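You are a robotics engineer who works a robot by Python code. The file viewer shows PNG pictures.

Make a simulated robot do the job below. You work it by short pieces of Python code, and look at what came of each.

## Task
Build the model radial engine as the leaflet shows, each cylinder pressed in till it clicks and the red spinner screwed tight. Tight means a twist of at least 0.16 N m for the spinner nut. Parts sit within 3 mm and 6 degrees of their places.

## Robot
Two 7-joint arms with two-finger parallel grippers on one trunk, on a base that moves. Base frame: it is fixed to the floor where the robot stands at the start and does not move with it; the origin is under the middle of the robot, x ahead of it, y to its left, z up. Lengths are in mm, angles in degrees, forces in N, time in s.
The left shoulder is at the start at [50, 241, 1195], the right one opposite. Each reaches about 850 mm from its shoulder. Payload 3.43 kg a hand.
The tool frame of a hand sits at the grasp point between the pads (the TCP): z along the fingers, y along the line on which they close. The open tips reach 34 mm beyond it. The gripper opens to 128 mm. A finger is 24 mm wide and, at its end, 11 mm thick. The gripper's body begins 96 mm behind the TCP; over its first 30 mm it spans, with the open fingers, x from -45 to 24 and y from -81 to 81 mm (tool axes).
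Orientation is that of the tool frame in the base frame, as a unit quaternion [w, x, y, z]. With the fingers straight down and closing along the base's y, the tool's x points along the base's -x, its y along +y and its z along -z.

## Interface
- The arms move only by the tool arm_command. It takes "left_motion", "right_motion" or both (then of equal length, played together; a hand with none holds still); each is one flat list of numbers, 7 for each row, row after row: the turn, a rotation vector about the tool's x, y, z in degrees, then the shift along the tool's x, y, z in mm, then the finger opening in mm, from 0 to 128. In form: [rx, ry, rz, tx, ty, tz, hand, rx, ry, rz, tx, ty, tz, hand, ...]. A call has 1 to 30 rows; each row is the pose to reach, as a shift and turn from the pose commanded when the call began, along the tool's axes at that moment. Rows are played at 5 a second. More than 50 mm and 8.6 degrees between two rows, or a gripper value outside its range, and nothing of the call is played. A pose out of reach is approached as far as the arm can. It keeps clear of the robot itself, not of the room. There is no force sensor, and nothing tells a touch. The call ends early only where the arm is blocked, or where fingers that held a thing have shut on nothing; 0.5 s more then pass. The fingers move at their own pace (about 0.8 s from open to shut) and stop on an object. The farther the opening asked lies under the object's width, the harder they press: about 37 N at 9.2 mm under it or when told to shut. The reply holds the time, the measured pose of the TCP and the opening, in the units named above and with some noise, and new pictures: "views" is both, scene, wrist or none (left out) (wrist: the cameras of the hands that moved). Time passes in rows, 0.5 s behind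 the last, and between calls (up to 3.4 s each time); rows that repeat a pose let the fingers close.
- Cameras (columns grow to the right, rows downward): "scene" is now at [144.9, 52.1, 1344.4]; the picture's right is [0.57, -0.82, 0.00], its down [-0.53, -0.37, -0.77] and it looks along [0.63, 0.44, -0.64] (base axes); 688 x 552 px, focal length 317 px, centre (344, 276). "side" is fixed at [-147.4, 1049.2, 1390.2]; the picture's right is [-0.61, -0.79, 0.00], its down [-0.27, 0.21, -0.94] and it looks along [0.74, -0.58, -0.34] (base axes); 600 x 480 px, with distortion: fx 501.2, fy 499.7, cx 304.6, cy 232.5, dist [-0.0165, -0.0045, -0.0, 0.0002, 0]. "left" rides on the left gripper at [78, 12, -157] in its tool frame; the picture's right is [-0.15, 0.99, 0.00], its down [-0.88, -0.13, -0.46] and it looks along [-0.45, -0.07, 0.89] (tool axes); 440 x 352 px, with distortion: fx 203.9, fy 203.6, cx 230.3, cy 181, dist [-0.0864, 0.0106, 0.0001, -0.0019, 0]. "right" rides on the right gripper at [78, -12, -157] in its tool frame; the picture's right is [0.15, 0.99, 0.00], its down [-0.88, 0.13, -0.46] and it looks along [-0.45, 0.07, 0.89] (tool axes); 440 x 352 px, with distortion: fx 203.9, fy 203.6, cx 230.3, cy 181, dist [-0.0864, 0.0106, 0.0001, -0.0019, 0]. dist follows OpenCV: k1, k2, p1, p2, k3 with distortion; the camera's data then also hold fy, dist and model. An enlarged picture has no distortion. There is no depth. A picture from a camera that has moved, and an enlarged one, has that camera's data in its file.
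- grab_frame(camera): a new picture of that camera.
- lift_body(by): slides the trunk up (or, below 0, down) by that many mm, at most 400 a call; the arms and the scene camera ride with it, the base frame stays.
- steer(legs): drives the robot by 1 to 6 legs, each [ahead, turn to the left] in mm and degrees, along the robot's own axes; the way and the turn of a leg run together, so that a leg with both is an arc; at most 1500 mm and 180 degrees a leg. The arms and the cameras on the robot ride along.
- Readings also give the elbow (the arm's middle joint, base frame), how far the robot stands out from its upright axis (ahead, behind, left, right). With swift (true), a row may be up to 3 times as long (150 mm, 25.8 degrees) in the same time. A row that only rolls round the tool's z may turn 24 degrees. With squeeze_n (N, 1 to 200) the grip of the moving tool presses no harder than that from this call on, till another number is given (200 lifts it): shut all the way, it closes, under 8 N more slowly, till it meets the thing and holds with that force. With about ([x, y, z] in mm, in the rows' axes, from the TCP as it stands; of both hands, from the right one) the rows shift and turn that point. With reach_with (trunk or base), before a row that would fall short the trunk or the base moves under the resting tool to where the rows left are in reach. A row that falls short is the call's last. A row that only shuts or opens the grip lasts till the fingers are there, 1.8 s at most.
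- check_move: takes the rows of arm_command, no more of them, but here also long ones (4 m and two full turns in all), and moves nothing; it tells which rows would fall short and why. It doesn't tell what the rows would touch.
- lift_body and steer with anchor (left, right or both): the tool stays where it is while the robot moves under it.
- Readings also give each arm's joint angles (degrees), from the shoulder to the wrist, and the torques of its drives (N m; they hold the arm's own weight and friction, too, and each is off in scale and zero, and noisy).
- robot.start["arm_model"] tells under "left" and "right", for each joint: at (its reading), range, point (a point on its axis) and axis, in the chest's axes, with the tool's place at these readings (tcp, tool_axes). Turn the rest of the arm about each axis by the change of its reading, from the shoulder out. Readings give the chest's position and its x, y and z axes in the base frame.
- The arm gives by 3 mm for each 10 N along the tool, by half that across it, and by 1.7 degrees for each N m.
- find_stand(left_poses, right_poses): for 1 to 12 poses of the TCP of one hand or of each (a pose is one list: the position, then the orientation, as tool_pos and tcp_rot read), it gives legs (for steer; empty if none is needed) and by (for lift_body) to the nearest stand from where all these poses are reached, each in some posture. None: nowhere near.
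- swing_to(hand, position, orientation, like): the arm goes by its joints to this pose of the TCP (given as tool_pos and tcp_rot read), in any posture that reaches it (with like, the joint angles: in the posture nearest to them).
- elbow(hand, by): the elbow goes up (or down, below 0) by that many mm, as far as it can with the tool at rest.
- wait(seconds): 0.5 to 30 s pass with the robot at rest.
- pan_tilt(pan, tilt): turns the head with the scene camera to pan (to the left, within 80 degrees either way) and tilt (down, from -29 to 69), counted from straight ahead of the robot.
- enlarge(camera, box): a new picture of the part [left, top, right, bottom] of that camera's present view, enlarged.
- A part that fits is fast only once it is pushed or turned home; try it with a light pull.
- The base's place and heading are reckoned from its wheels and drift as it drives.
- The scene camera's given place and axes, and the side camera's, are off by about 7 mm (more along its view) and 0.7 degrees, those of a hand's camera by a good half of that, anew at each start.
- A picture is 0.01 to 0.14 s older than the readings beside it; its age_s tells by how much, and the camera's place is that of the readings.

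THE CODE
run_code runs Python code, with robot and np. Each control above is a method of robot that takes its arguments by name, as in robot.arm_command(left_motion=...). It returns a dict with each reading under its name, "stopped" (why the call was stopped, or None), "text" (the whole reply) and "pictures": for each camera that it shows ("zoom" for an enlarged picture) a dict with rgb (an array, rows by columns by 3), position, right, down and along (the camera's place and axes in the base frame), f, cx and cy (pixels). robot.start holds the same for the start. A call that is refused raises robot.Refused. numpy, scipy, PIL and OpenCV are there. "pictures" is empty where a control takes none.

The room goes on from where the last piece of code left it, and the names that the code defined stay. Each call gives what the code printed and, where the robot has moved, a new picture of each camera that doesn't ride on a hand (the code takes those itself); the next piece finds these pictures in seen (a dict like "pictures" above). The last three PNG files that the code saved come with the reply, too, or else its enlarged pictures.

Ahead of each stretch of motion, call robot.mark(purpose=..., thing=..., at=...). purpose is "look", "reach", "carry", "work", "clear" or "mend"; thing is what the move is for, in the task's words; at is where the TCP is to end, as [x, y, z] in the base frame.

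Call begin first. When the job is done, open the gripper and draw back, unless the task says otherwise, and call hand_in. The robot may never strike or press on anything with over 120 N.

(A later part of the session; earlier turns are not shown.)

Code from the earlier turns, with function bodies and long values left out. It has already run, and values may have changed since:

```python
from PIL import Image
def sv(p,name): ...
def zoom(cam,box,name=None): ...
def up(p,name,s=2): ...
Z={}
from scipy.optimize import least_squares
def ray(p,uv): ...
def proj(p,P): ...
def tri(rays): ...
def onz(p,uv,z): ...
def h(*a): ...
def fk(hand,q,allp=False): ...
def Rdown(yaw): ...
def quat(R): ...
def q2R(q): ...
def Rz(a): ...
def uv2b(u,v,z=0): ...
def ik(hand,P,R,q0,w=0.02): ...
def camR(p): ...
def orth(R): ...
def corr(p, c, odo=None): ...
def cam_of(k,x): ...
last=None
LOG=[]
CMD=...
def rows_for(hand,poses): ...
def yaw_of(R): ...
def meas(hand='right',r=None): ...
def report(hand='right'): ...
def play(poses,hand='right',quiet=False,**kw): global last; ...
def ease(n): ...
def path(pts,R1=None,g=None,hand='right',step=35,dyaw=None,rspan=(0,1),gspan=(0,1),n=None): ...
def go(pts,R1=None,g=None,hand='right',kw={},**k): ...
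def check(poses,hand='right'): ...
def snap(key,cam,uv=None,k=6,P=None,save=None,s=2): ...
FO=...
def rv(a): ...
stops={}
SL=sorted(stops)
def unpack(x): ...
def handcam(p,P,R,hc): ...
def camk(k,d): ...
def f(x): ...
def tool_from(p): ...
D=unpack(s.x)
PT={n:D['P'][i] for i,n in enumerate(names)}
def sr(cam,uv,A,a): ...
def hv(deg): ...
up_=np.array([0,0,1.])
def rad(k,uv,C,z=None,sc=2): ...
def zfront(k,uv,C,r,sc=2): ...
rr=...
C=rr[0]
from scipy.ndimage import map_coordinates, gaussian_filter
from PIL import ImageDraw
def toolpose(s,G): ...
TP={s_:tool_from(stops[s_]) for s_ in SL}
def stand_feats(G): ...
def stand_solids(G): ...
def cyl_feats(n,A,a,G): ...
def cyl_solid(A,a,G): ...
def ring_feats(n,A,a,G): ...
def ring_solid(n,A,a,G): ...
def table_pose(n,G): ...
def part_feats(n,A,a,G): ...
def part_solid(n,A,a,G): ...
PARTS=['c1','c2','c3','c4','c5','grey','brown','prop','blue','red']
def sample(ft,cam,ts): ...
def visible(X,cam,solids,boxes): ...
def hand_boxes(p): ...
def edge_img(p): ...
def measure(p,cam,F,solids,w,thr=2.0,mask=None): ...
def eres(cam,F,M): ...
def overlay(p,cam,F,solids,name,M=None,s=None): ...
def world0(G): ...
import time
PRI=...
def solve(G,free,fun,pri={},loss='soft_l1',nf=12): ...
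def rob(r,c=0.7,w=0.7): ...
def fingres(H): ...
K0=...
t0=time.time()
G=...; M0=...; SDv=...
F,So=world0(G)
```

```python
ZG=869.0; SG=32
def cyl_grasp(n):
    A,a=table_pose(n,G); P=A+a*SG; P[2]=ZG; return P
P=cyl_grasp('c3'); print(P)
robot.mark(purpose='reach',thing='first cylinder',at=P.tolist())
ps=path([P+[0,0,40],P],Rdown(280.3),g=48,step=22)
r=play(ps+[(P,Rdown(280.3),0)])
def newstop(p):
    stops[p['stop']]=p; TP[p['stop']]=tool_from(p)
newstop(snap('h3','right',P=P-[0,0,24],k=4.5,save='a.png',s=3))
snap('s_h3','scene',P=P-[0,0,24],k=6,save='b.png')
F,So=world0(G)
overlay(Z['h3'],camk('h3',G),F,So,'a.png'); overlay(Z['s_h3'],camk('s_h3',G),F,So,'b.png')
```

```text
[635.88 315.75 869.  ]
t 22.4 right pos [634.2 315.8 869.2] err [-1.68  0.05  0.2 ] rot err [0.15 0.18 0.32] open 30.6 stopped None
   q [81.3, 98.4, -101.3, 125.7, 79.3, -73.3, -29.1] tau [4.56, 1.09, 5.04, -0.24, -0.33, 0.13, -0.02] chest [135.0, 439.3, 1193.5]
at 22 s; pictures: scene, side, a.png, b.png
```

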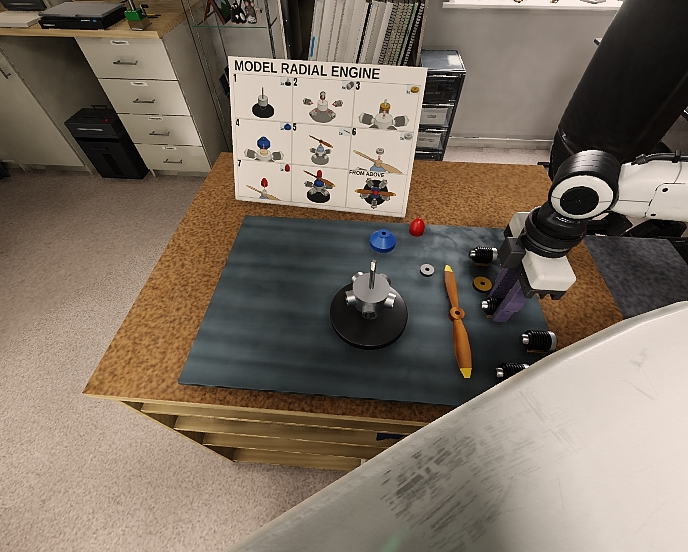

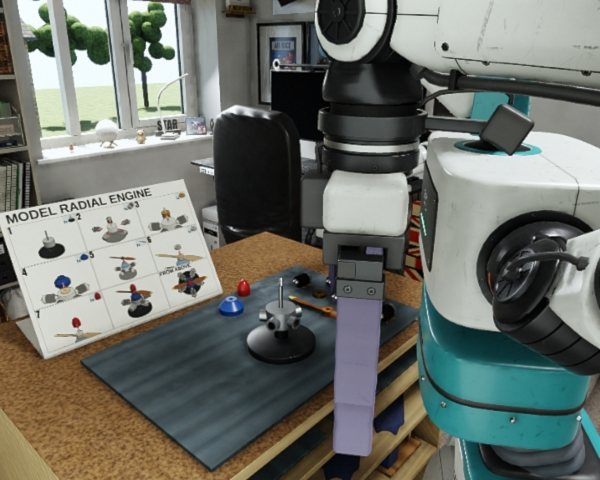

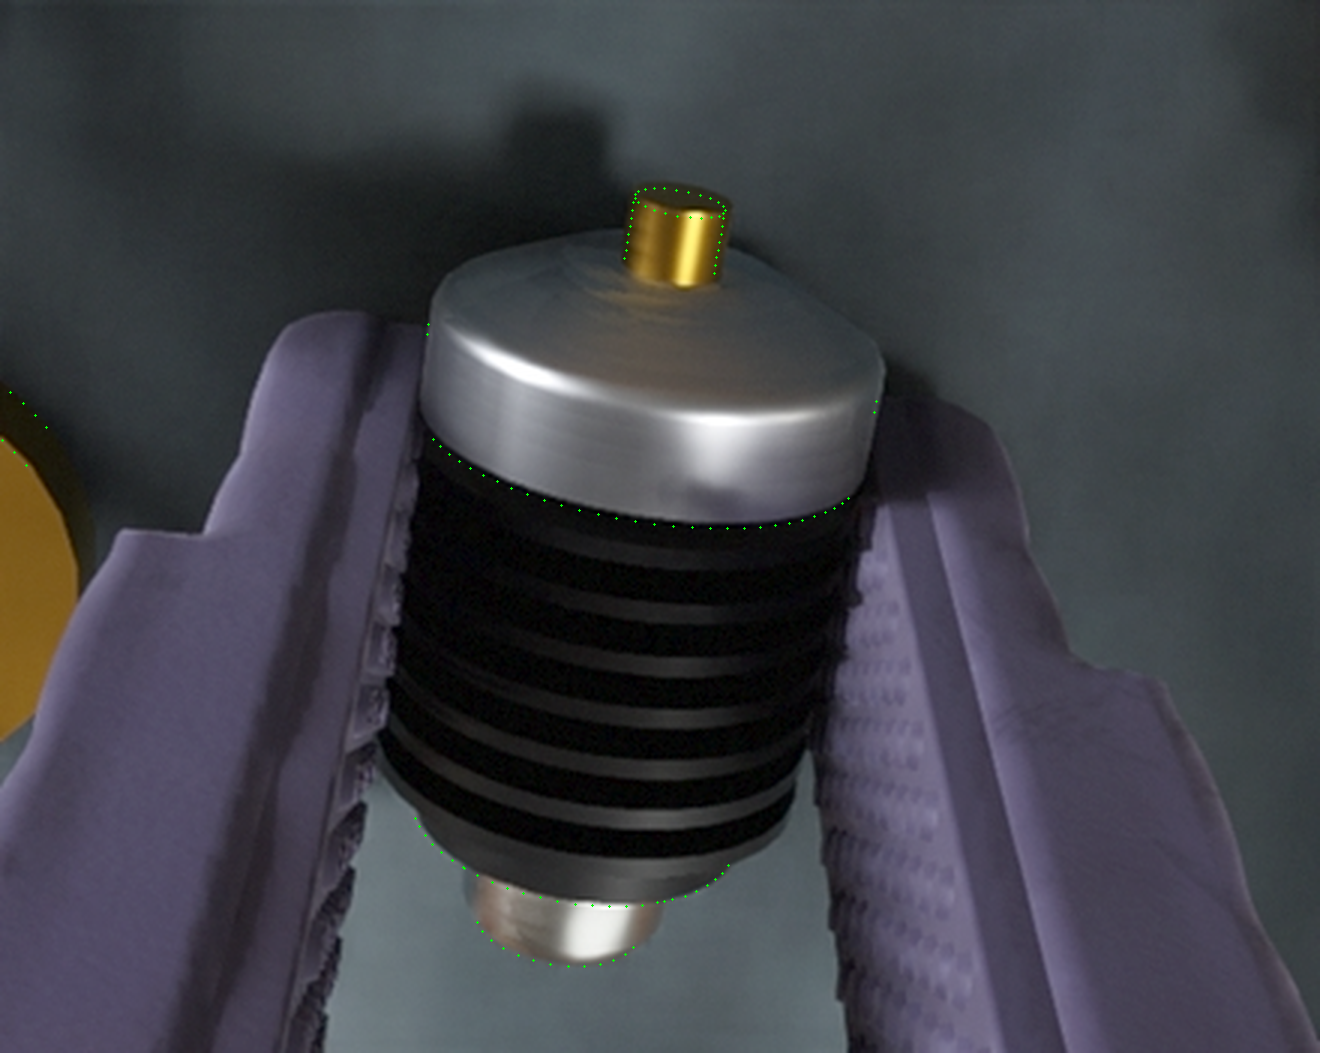

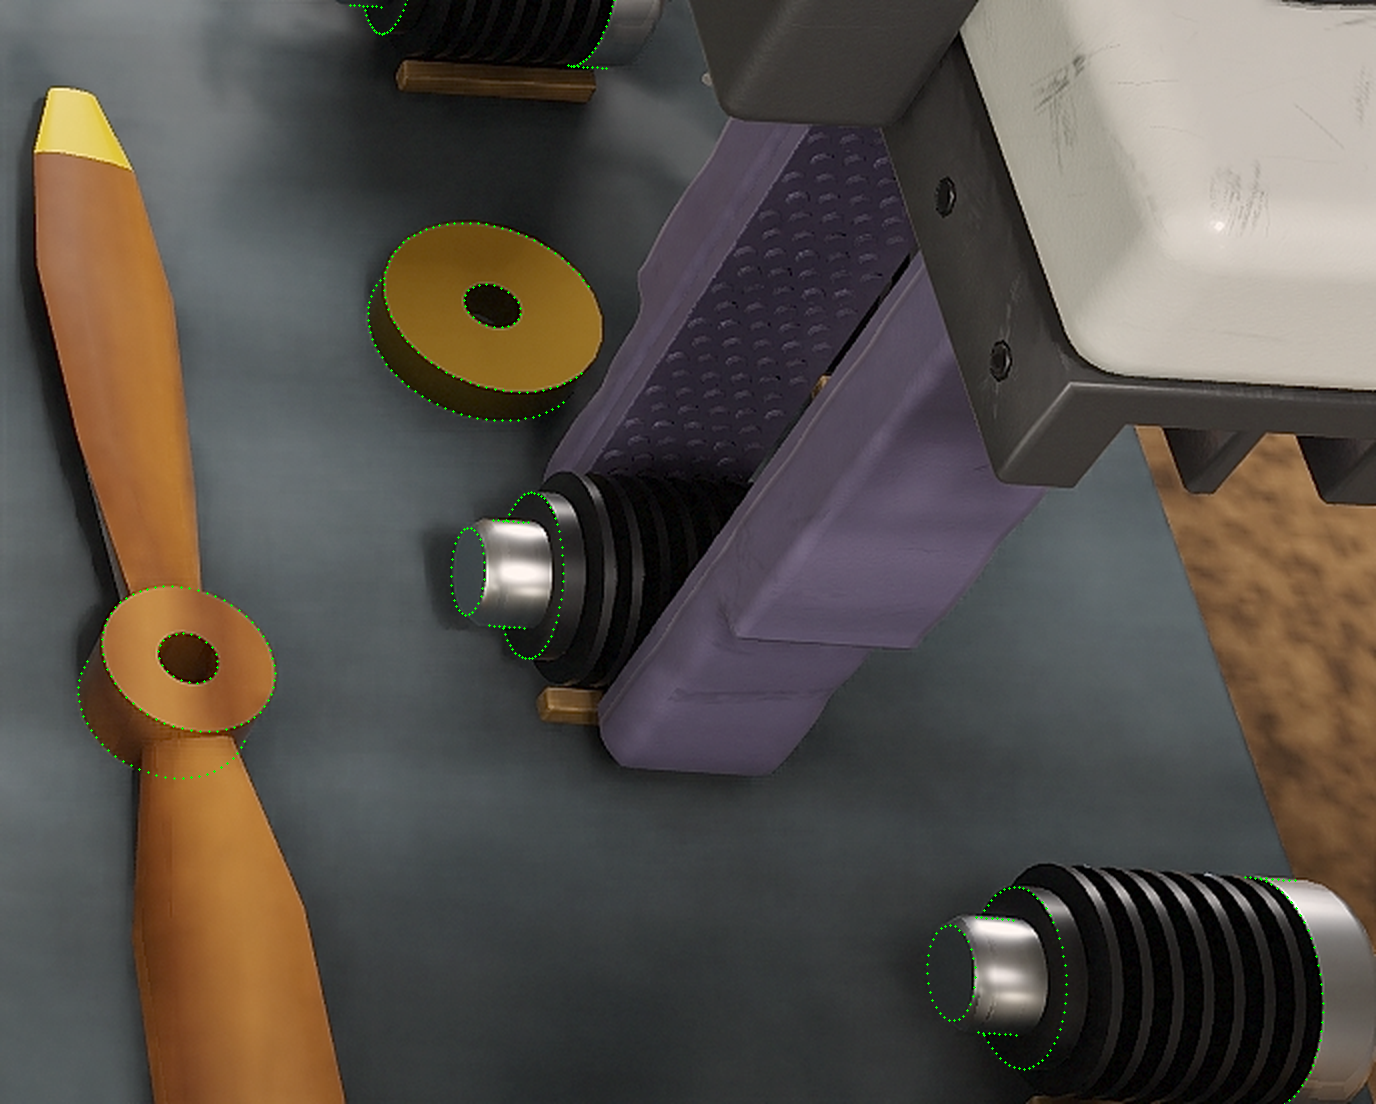

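```python
def sock(i,G_=None):
    g=G_ or G; a=hv(g['stand'][2]+72*i); return np.r_[g['stand'][:2],g['zm'][0]+g['sd'][2]]+a*g['sd'][3],a
snap('h3b','right',(190,170),2.2)
K,a=sock(1); DZ=ZG-(G['zm'][0]+G['cd'][9]); Ppre=K+a*(SG+4)+[0,0,DZ]; print(K,Ppre,DZ)
P=CMD['right'][0]
robot.mark(purpose='carry',thing='first cylinder',at=(Ppre-a*13).tolist())
r=go([P+[0,0,25],P+[-15,45,50],Ppre+a*25,Ppre],Rdown(G['stand'][2]+72),rspan=(.15,.85),step=25)
def views(tag,Pc,kh=3.2):
    newstop(snap('h'+tag,'right',P=Pc,k=kh)); snap('s'+tag,'scene',P=Pc,k=6); snap('d'+tag,'side',P=Pc,k=6)
    return ['h'+tag,'s'+tag,'d'+tag]
ks=views('4',K+a*10)
G['held']=np.array([-SG,0,DZ,0,0.])  # tip in tool frame, yaw, pitch
def held_pose(st,H,kind='c'):
    P,R=toolpose(st,H); v=H['held']
    if kind=='c': return P+R@v[:3],R@rv(np.array([0,v[4],v[3]]))@np.array([1.,0,0])
    return P+R@v[:3],R@rv(np.array([v[3],v[4],0]))@np.array([0,0,-1.])
DONE=[]
def worldc(H,st):
    F=stand_feats(H); So=stand_solids(H)
    for i in DONE:
        K,a=sock(i,H); A=K-a*H['cd'][3]; So+=cyl_solid(A,a,H); f_=cyl_feats('k%d'%i,A,a,H); F.update({k:v for k,v in f_.items() if 'head' in k or 'plug' in k}); F.pop('S.b%d'%i)
    if st is not None:
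        A,a=held_pose(st,H); F.update(cyl_feats('H',A,a,H)); So+=cyl_solid(A,a,H)
    return F,So
F,So=worldc(G,len(LOG))
for k,nm in zip(ks,['a.png','b.png','c.png']): overlay(Z[k],camk(k,G),F,So,nm)
```

```text
[564.41 500.42 893.43] [559.61 464.74 917.53] 24.100328990835806
t 24.5 right pos [559.2 464.2 917.8] err [-0.41 -0.54  0.27] rot err [-0.16  0.01  0.04] open 0.0 stopped stopped in row 9 (right hand): the held thing left the tool; the commanded pose is now the measured one
   q [86.4, 69.7, -95.6, 132.4, 83.0, -84.4, 23.4] tau [8.02, -0.61, 4.73, 0.45, 0.1, 0.18, 0.0] chest [137.3, 439.8, 1196.3]
TEXT: stopped in row 9 (right hand): the held thing left the tool; the commanded pose is now the measured one
at 25 s; pictures: scene, side, a.png, b.png, c.png
```

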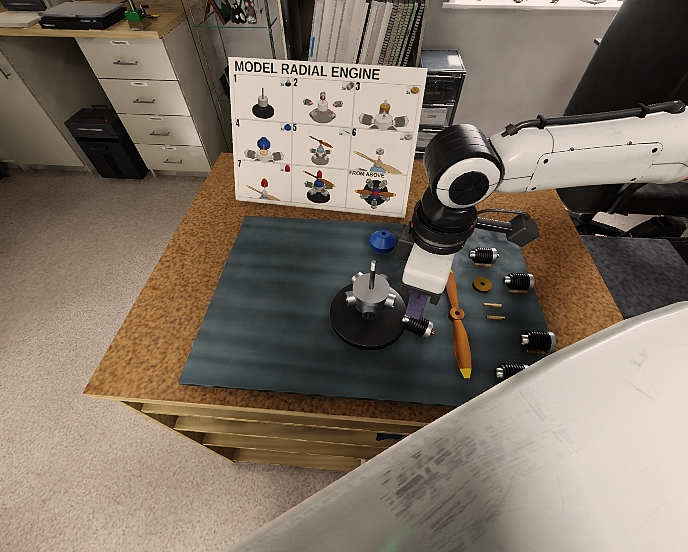

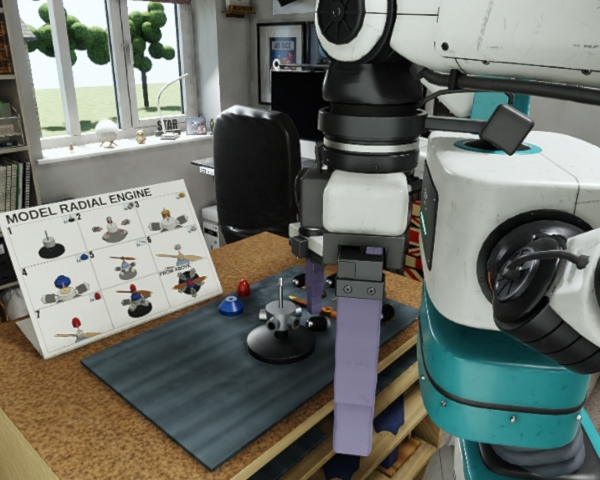

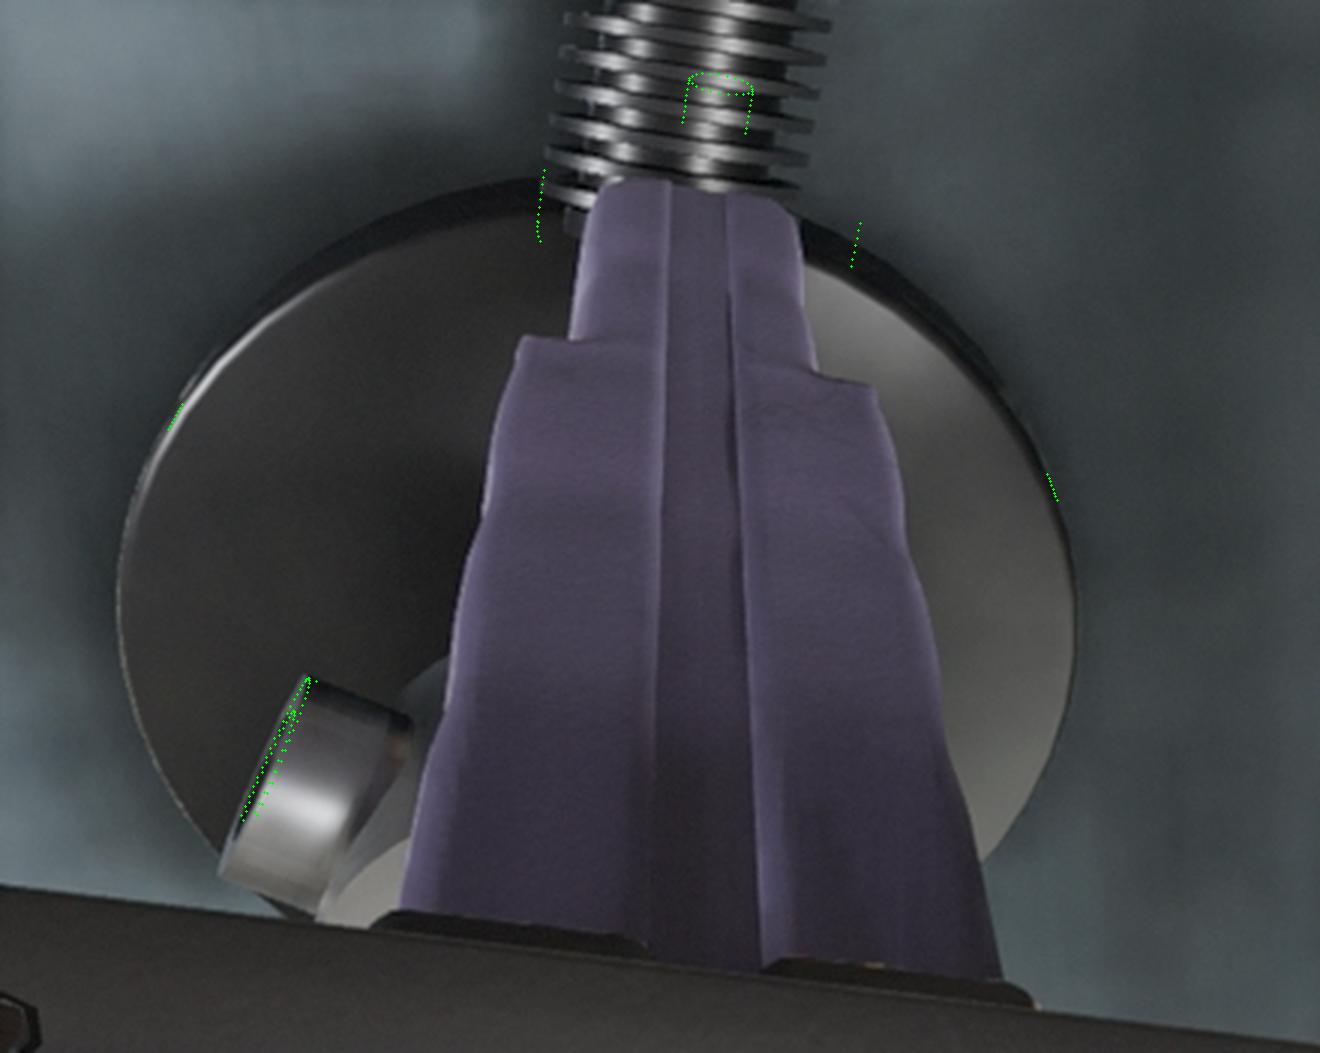

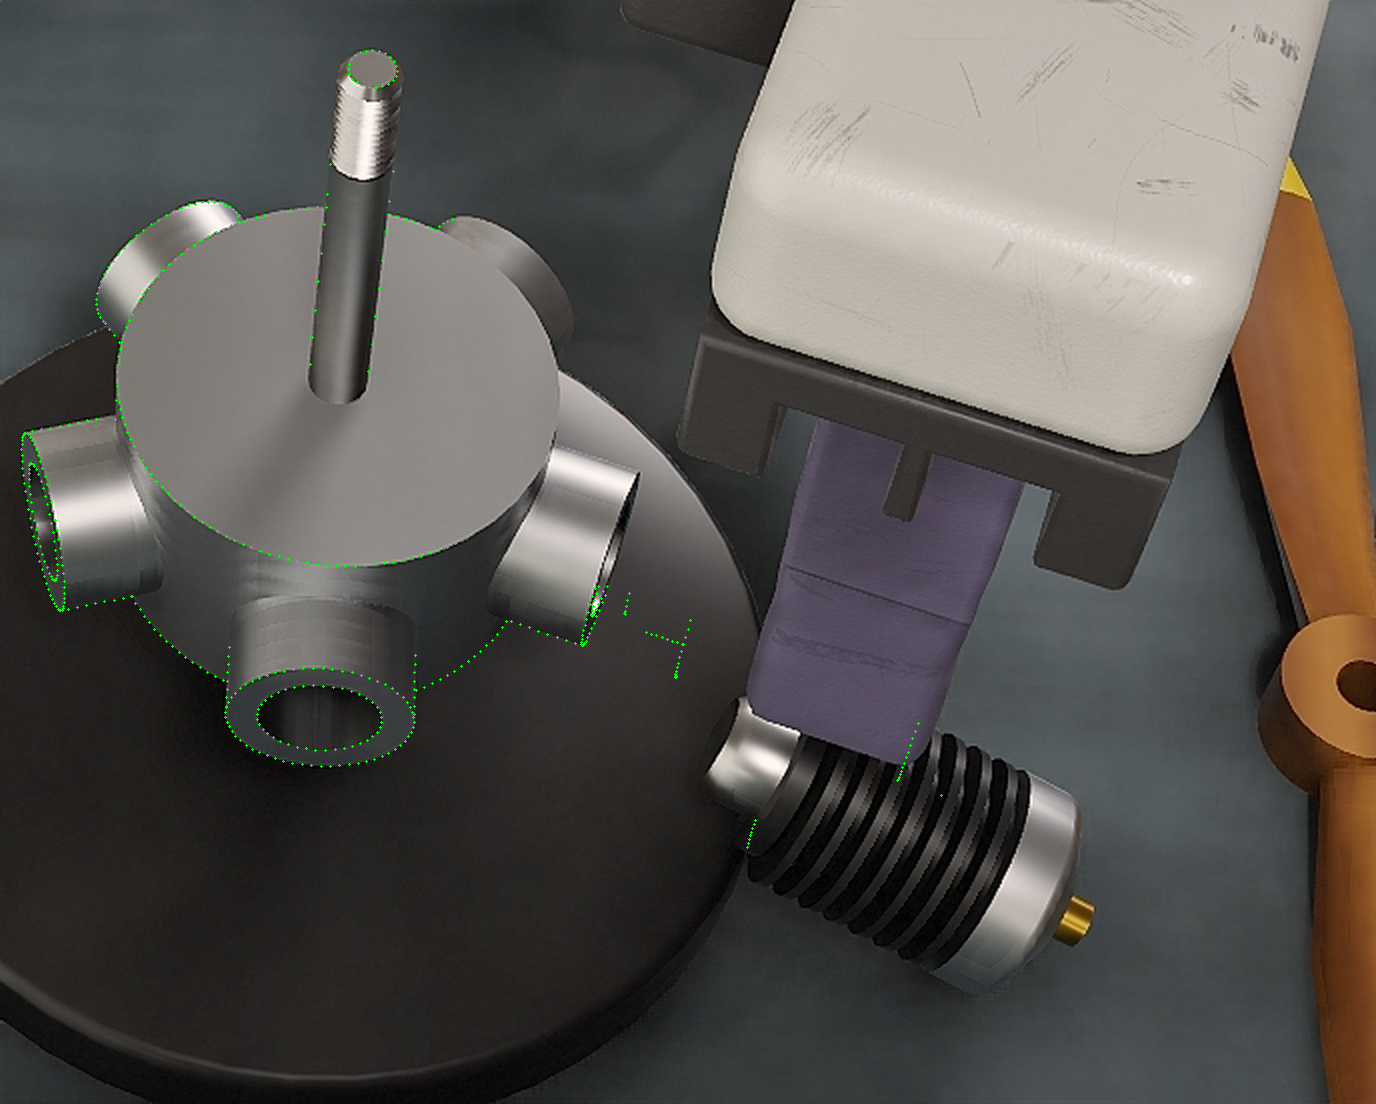

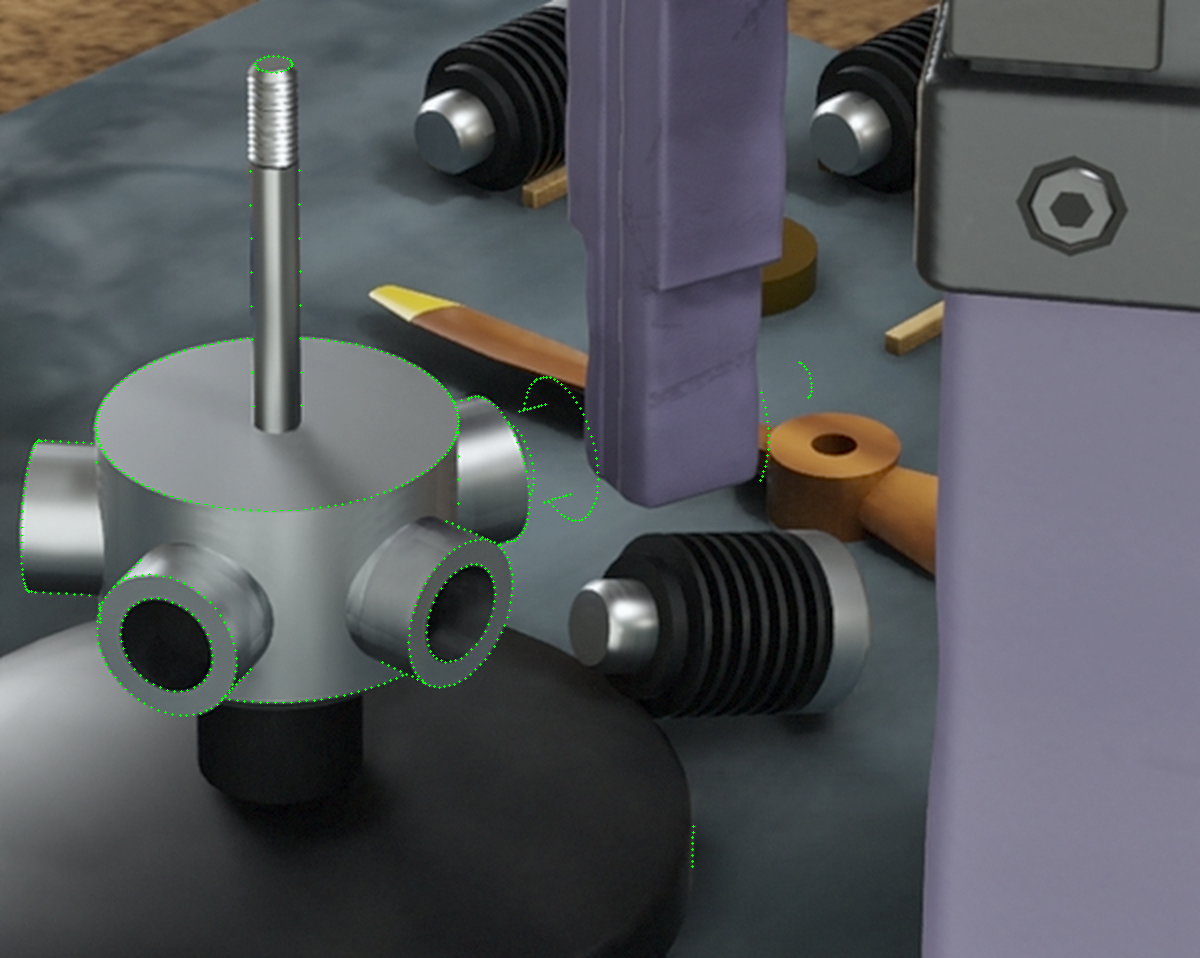

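```python
Pc=np.array([556,445,850.])
snap('s5','scene',P=Pc,k=6,save='a.png'); snap('d5','side',P=Pc,k=6,save='b.png'); snap('h5','right',P=Pc,k=4.5,save='c.png',s=3)
print(Z['s5']['position'],Z['s4']['position'],Z['s_h3']['position'],Z['h5']['position'],Z['h4']['position'])
print(last['text'])
```

```text
[ 264.7  507.2 1327.3] [ 264.7  507.2 1327.3] [ 264.5  507.  1326.2] [ 561.   387.4 1075.2] [ 561.   387.4 1075.2]
t: 24.5
left_tool_pos: [87.5, 809.6, 1175.9]
left_tcp_rot: [0.0, -0.364, 0.931, 0.0]
left_opening: 128.1
left_joint angles: [28.5, 128.8, 10.7, 133.2, -35.8, 93.3, -141.7]
left_joint torques: [1.57, 5.03, 1.37, -5.21, -0.04, -0.1, 0.05]
left_elbow: [-209.0, 772.0, 1377.6]
right_tool_pos: [559.2, 464.2, 917.8]
right_tcp_rot: [-0.001, -0.659, 0.753, -0.001]
right_opening: 0.0
right_joint angles: [86.4, 69.7, -95.6, 132.4, 83.0, -84.4, 23.4]
right_joint torques: [8.02, -0.61, 4.73, 0.45, 0.1, 0.18, 0.0]
right_elbow: [620.9, 174.0, 1184.1]
right joints allow a turn about the tool's z of: [150.0, -190.0]
trunk travel left (down, up): [-367.0, 34.0]
robot x, y, heading: [134.7, 446.2, 42.9]
stands out: [388.0, 280.0, 555.0, 586.0]
chest position: [137.3, 439.8, 1196.3]
chest axes: [[0.7348, 0.6783, -0.0002], [-0.6783, 0.7348, -0.0001], [0.0, 0.0002, 1.0]]
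head pan, tilt: [-28.0, 52.0]
stopped in row 9 (right hand): the held thing left the tool; the commanded pose is now the measured one
at 25 s; pictures: a.png, b.png, c.png
```

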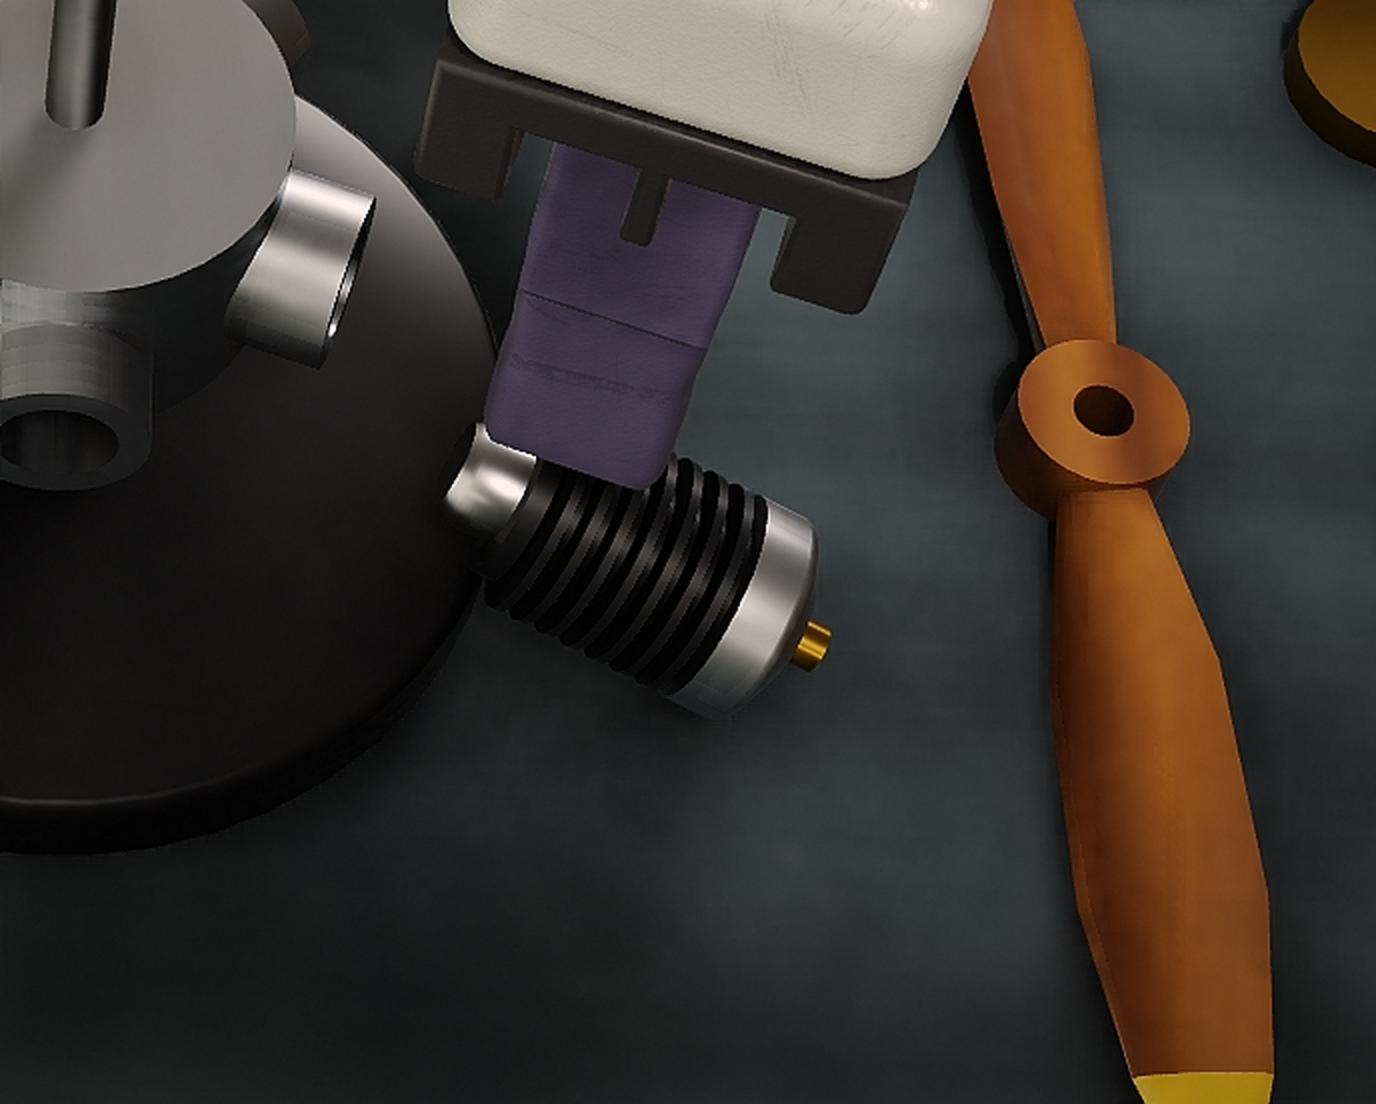

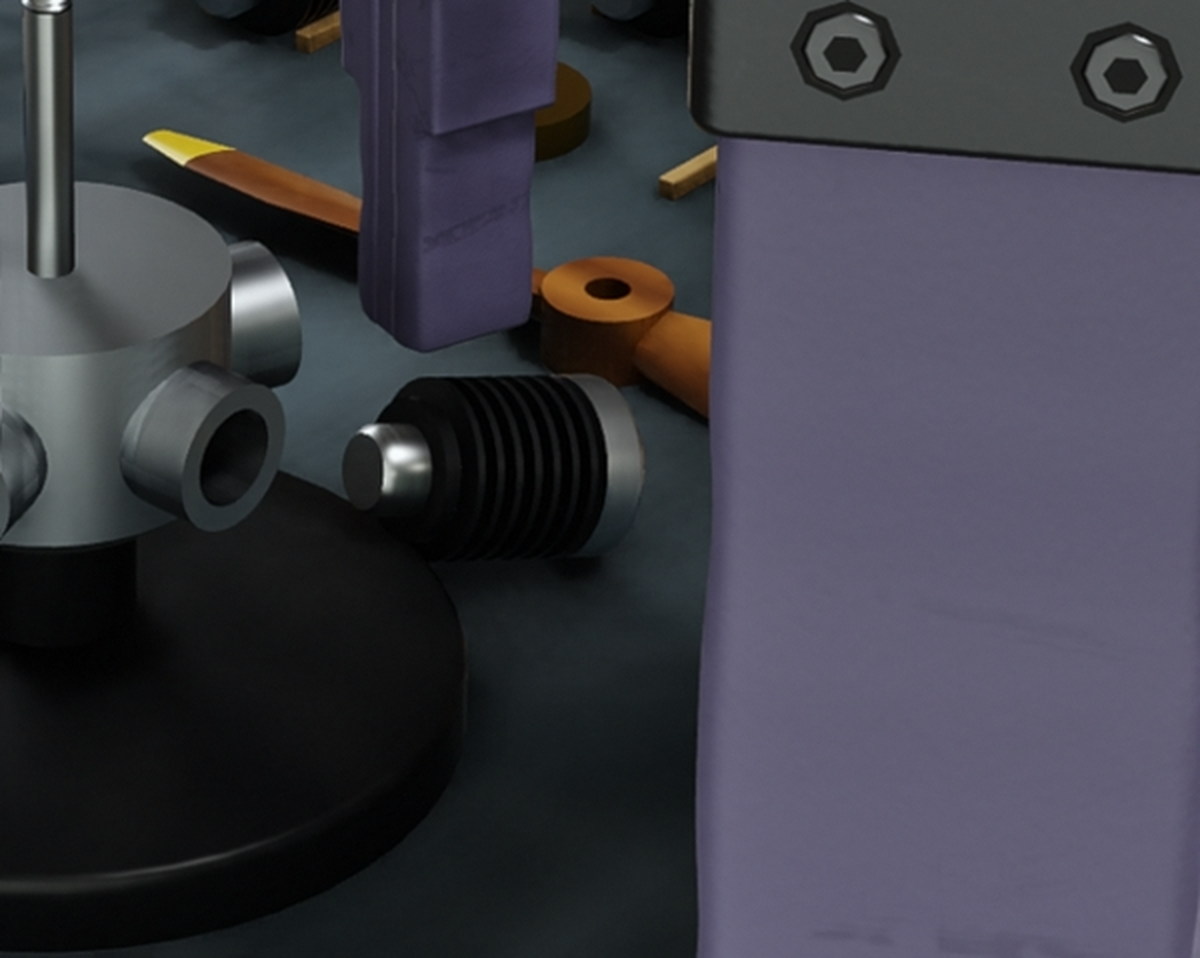

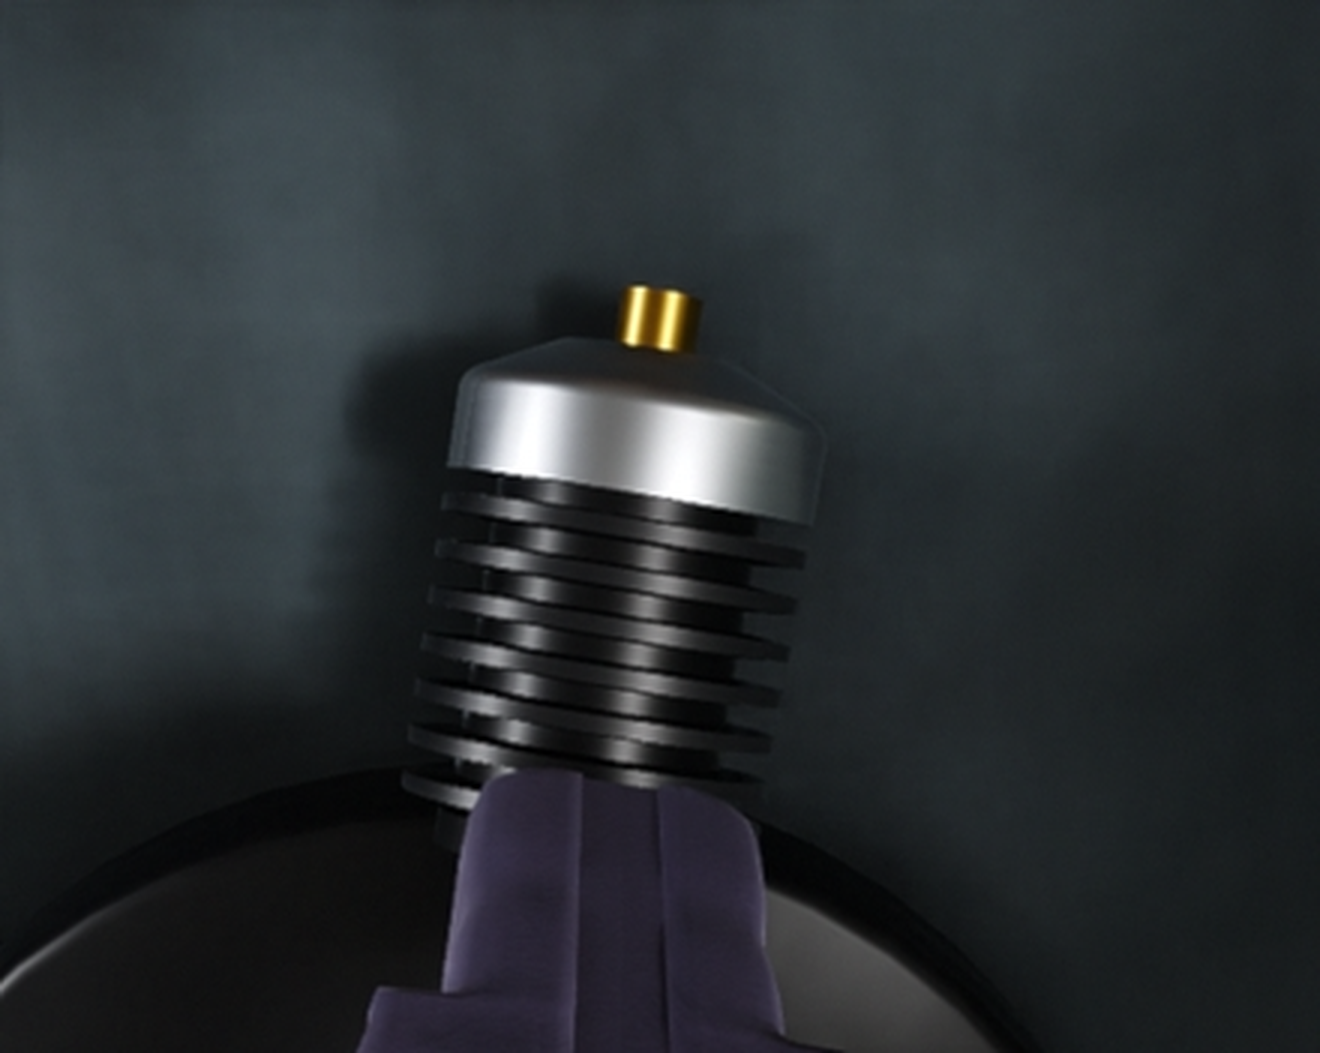

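```python
tip=tri([ray(camk('d5',G),h(362,471)),ray(camk('s5',G),h(457,463))]); pl=tri([ray(camk('s5',G),h(823,649)),ray(camk('h5',G),np.array((665,291))/3)])
print(tip,pl,np.linalg.norm(tip[0]-pl[0]))
a=pl[0]-tip[0]; a/=np.linalg.norm(a)
G['free']=np.r_[tip[0],np.degrees(np.arctan2(a[1],a[0]))%360,np.degrees(np.arcsin(a[2]))]
def free_pose(H):
    v=H['free']; return v[:3],hv(v[3])*np.cos(np.radians(v[4]))+up_*np.sin(np.radians(v[4]))
def hand_boxes(p):
    if 'cmd' not in p: return []
    P,R=p['cmd']; g=p['open']/2
    return [(P,R,[-13,g+.3,-100],[13,g+13,35]),(P,R,[-13,-g-13,-100],[13,-g-.3,35]),(P,R,[-13.5,g+.3,-100],[13.5,g+18,8]),(P,R,[-13.5,-g-18,-100],[13.5,-g-.3,8]),(P,R,[-26,-72,-170],[26,72,-92])]
def wf(H):
    F,So=worldc(H,None); A,a=free_pose(H); F.update(cyl_feats('F',A,a,H)); return F,So+cyl_solid(A,a,H)
ks=['s5','d5','h5','h4','s4','d4']; st=Z['h5']['stop']; G['st%d'%st]=np.zeros(6)
for w in (5,3,2):
    F,So=wf(G); M={k:measure(Z[k],camk(k,G),F,So,w) for k in ks}
    G,sd_,s=solve(G,['free','st%d'%st],lambda H:np.concatenate([rob(eres(camk(k,H),wf(H)[0],M[k])) for k in ks]))
print(G['free'],sd_,G['st%d'%st])
F,So=wf(G)
for k,nm in zip(ks,['a.png','b.png','c.png']): overlay(Z[k],camk(k,G),F,So,nm)
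A,a=free_pose(G); print('radius of tip',np.linalg.norm(A[:2]-G['stand'][:2]))
```

```text
(array([563.42, 479.75, 856.02]), [0.03, 0.03]) (array([554.74, 423.4 , 842.11]), [0.38, 0.38]) 58.68779196308109
[562.88 480.11 856.25 261.74 -14.47] {'free': array([0.13, 0.06, 0.13, 0.19, 0.21]), 'st4': array([0.13, 0.13, 0.3 , 0.08, 0.08, 0.07])} [-0.08  0.76  0.01  0.03 -0.02  0.04]
radius of tip 61.55007403988869
at 25 s; pictures: a.png, b.png, c.png
```

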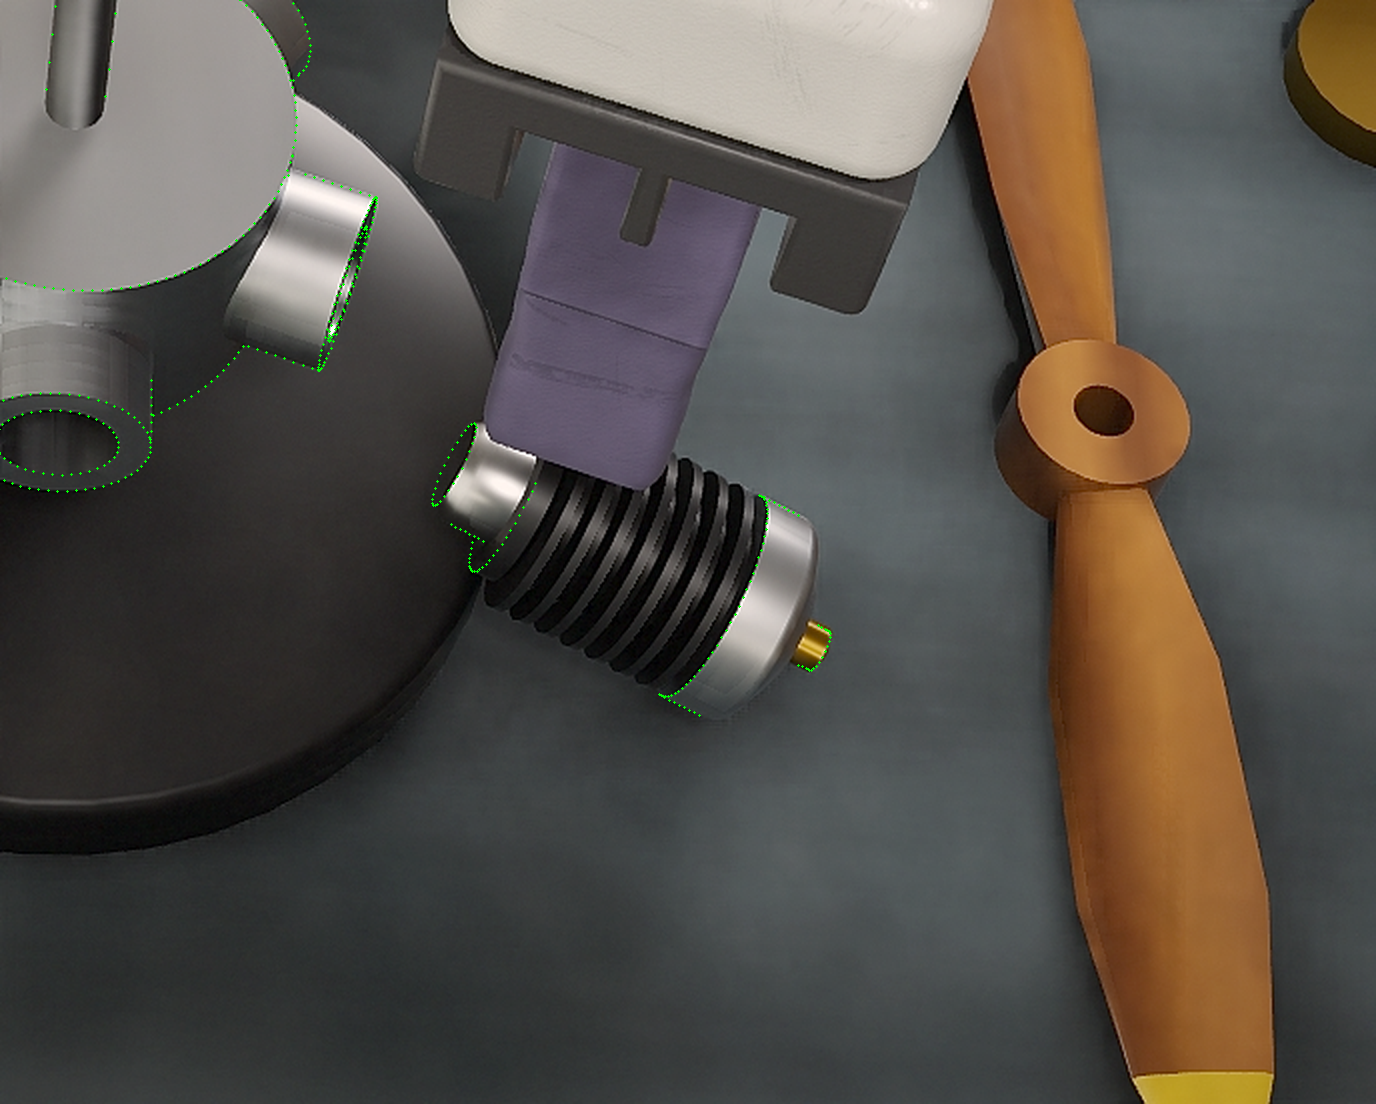

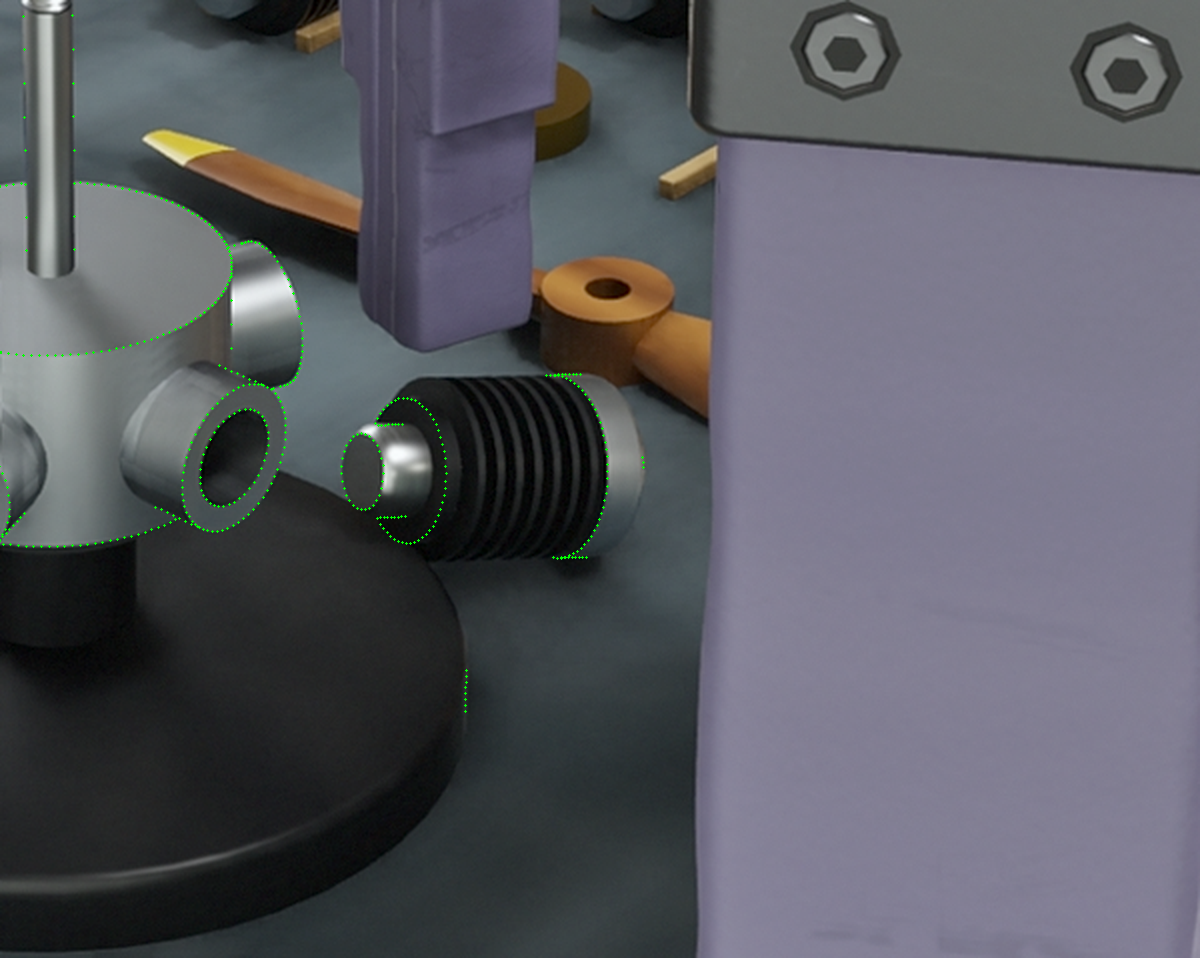

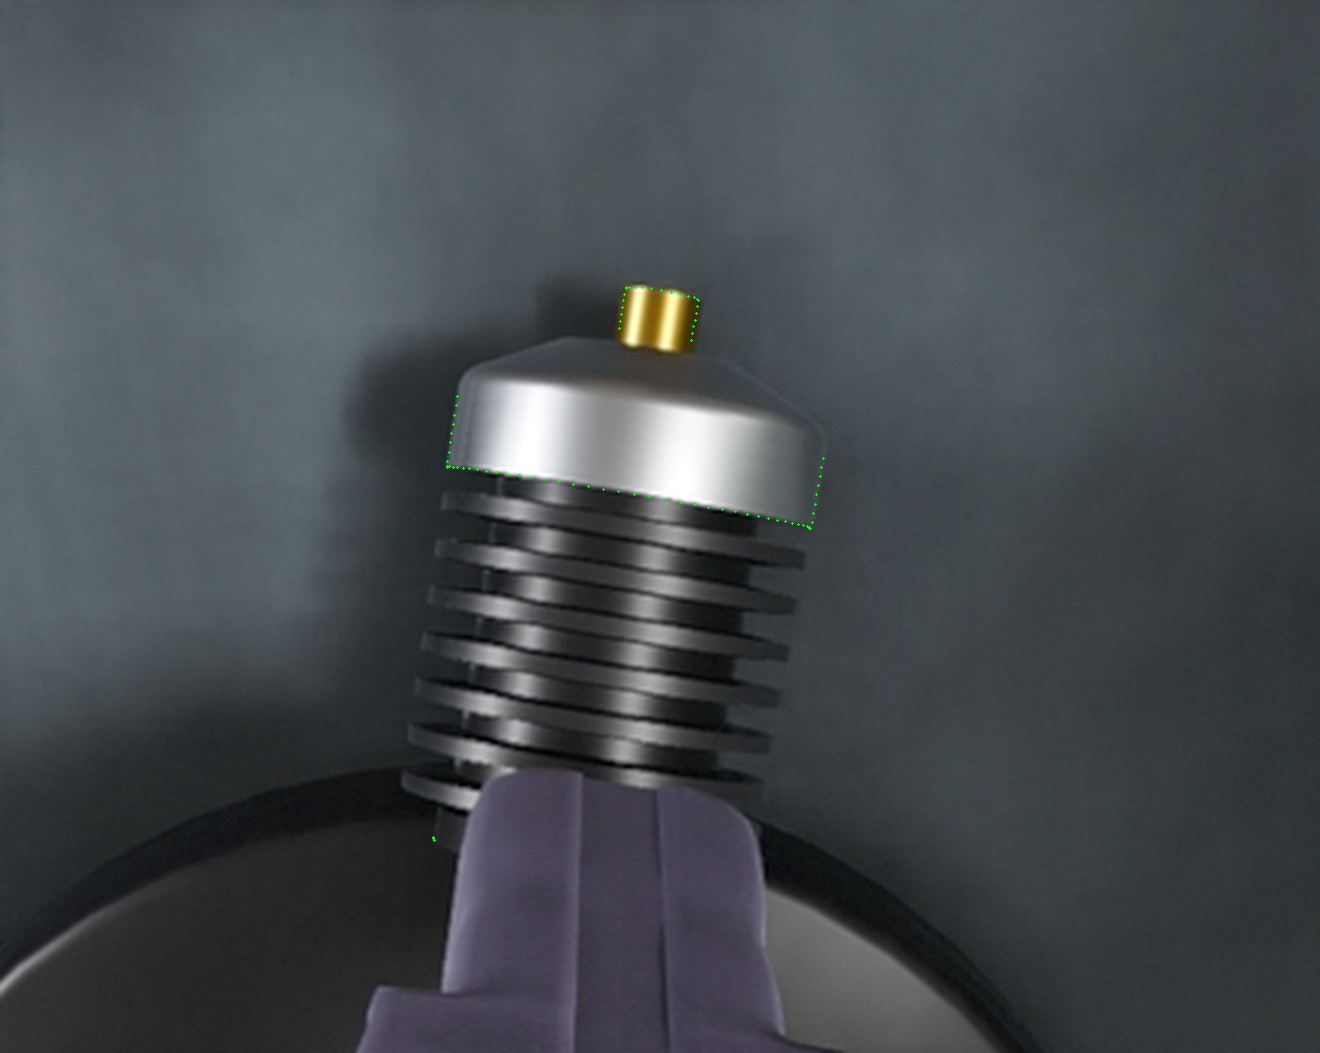

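```python
A,a=free_pose(G)
yv=Rdown(G['free'][3])[:,1]; Rg=np.stack([a,yv,np.cross(a,yv)],1); zv=Rg[:,2]
Pg=A+a*31-zv*19.3
print('lowest finger corner',(Pg+zv*34+a*12)[2])
robot.mark(purpose='mend',thing='dropped cylinder',at=Pg.tolist())
ps=path([Pg-zv*46,Pg-zv*25,Pg],Rg,g=50,rspan=(0,.45),gspan=(0,.04),n=9)
for q in ps: print(q[0],(q[0]+q[1][:,2]*34),q[2])
r=play(ps+[(Pg,Rg,0)])
snap('h6','right',(230,152),4.5,save='a.png',s=3)
r=play([(Pg+[0,0,3],Rg,0),(Pg+[0,0,7],Rg,0)])
snap('h7','right',(230,152),4.5,save='b.png',s=3); snap('d7','side',P=Pc,k=6,save='c.png')
```

```text
lowest finger corner 831.2711389583302
[558.73 459.66 917.74] [558.82 460.25 883.75] 44.64285714285713
[557.54 447.77 916.89] [557.92 450.4  883.  ] 50.0
[556.51 437.15 914.47] [557.27 442.49 880.9 ] 50.0
[556.25 434.36 910.72] [557.41 442.37 877.7 ] 50.0
[556.64 437.05 900.17] [557.86 445.45 867.25] 50.0
[557.1  440.21 888.41] [558.32 448.62 855.49] 50.0
[557.49 442.92 877.8 ] [558.71 451.33 844.88] 50.0
[557.78 444.95 869.84] [559.   453.36 836.92] 50.0
[557.88 445.63 867.19] [559.1  454.04 834.27] 50.0
t 28.0 right pos [558.4 445.7 866.9] err [ 0.52  0.07 -0.29] rot err [-0.14  0.05  0.25] open 30.4 stopped None
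   q [76.1, 84.7, -100.9, 138.5, 65.4, -61.3, 19.1] tau [6.04, 1.01, 4.21, 1.44, -0.02, 0.3, 0.02] chest [137.3, 439.6, 1196.3]
t 28.7 right pos [557.5 444.5 872.9] err [-0.38 -1.13 -1.29] rot err [-0.14  0.05  0.25] open 30.4 stopped None
   q [76.7, 85.2, -100.1, 139.3, 66.4, -62.3, 19.0] tau [6.41, 0.13, 4.57, 2.02, 0.09, 0.33, 0.09] chest [137.3, 439.6, 1196.3]
at 29 s; pictures: scene, side, a.png, b.png, c.png
```

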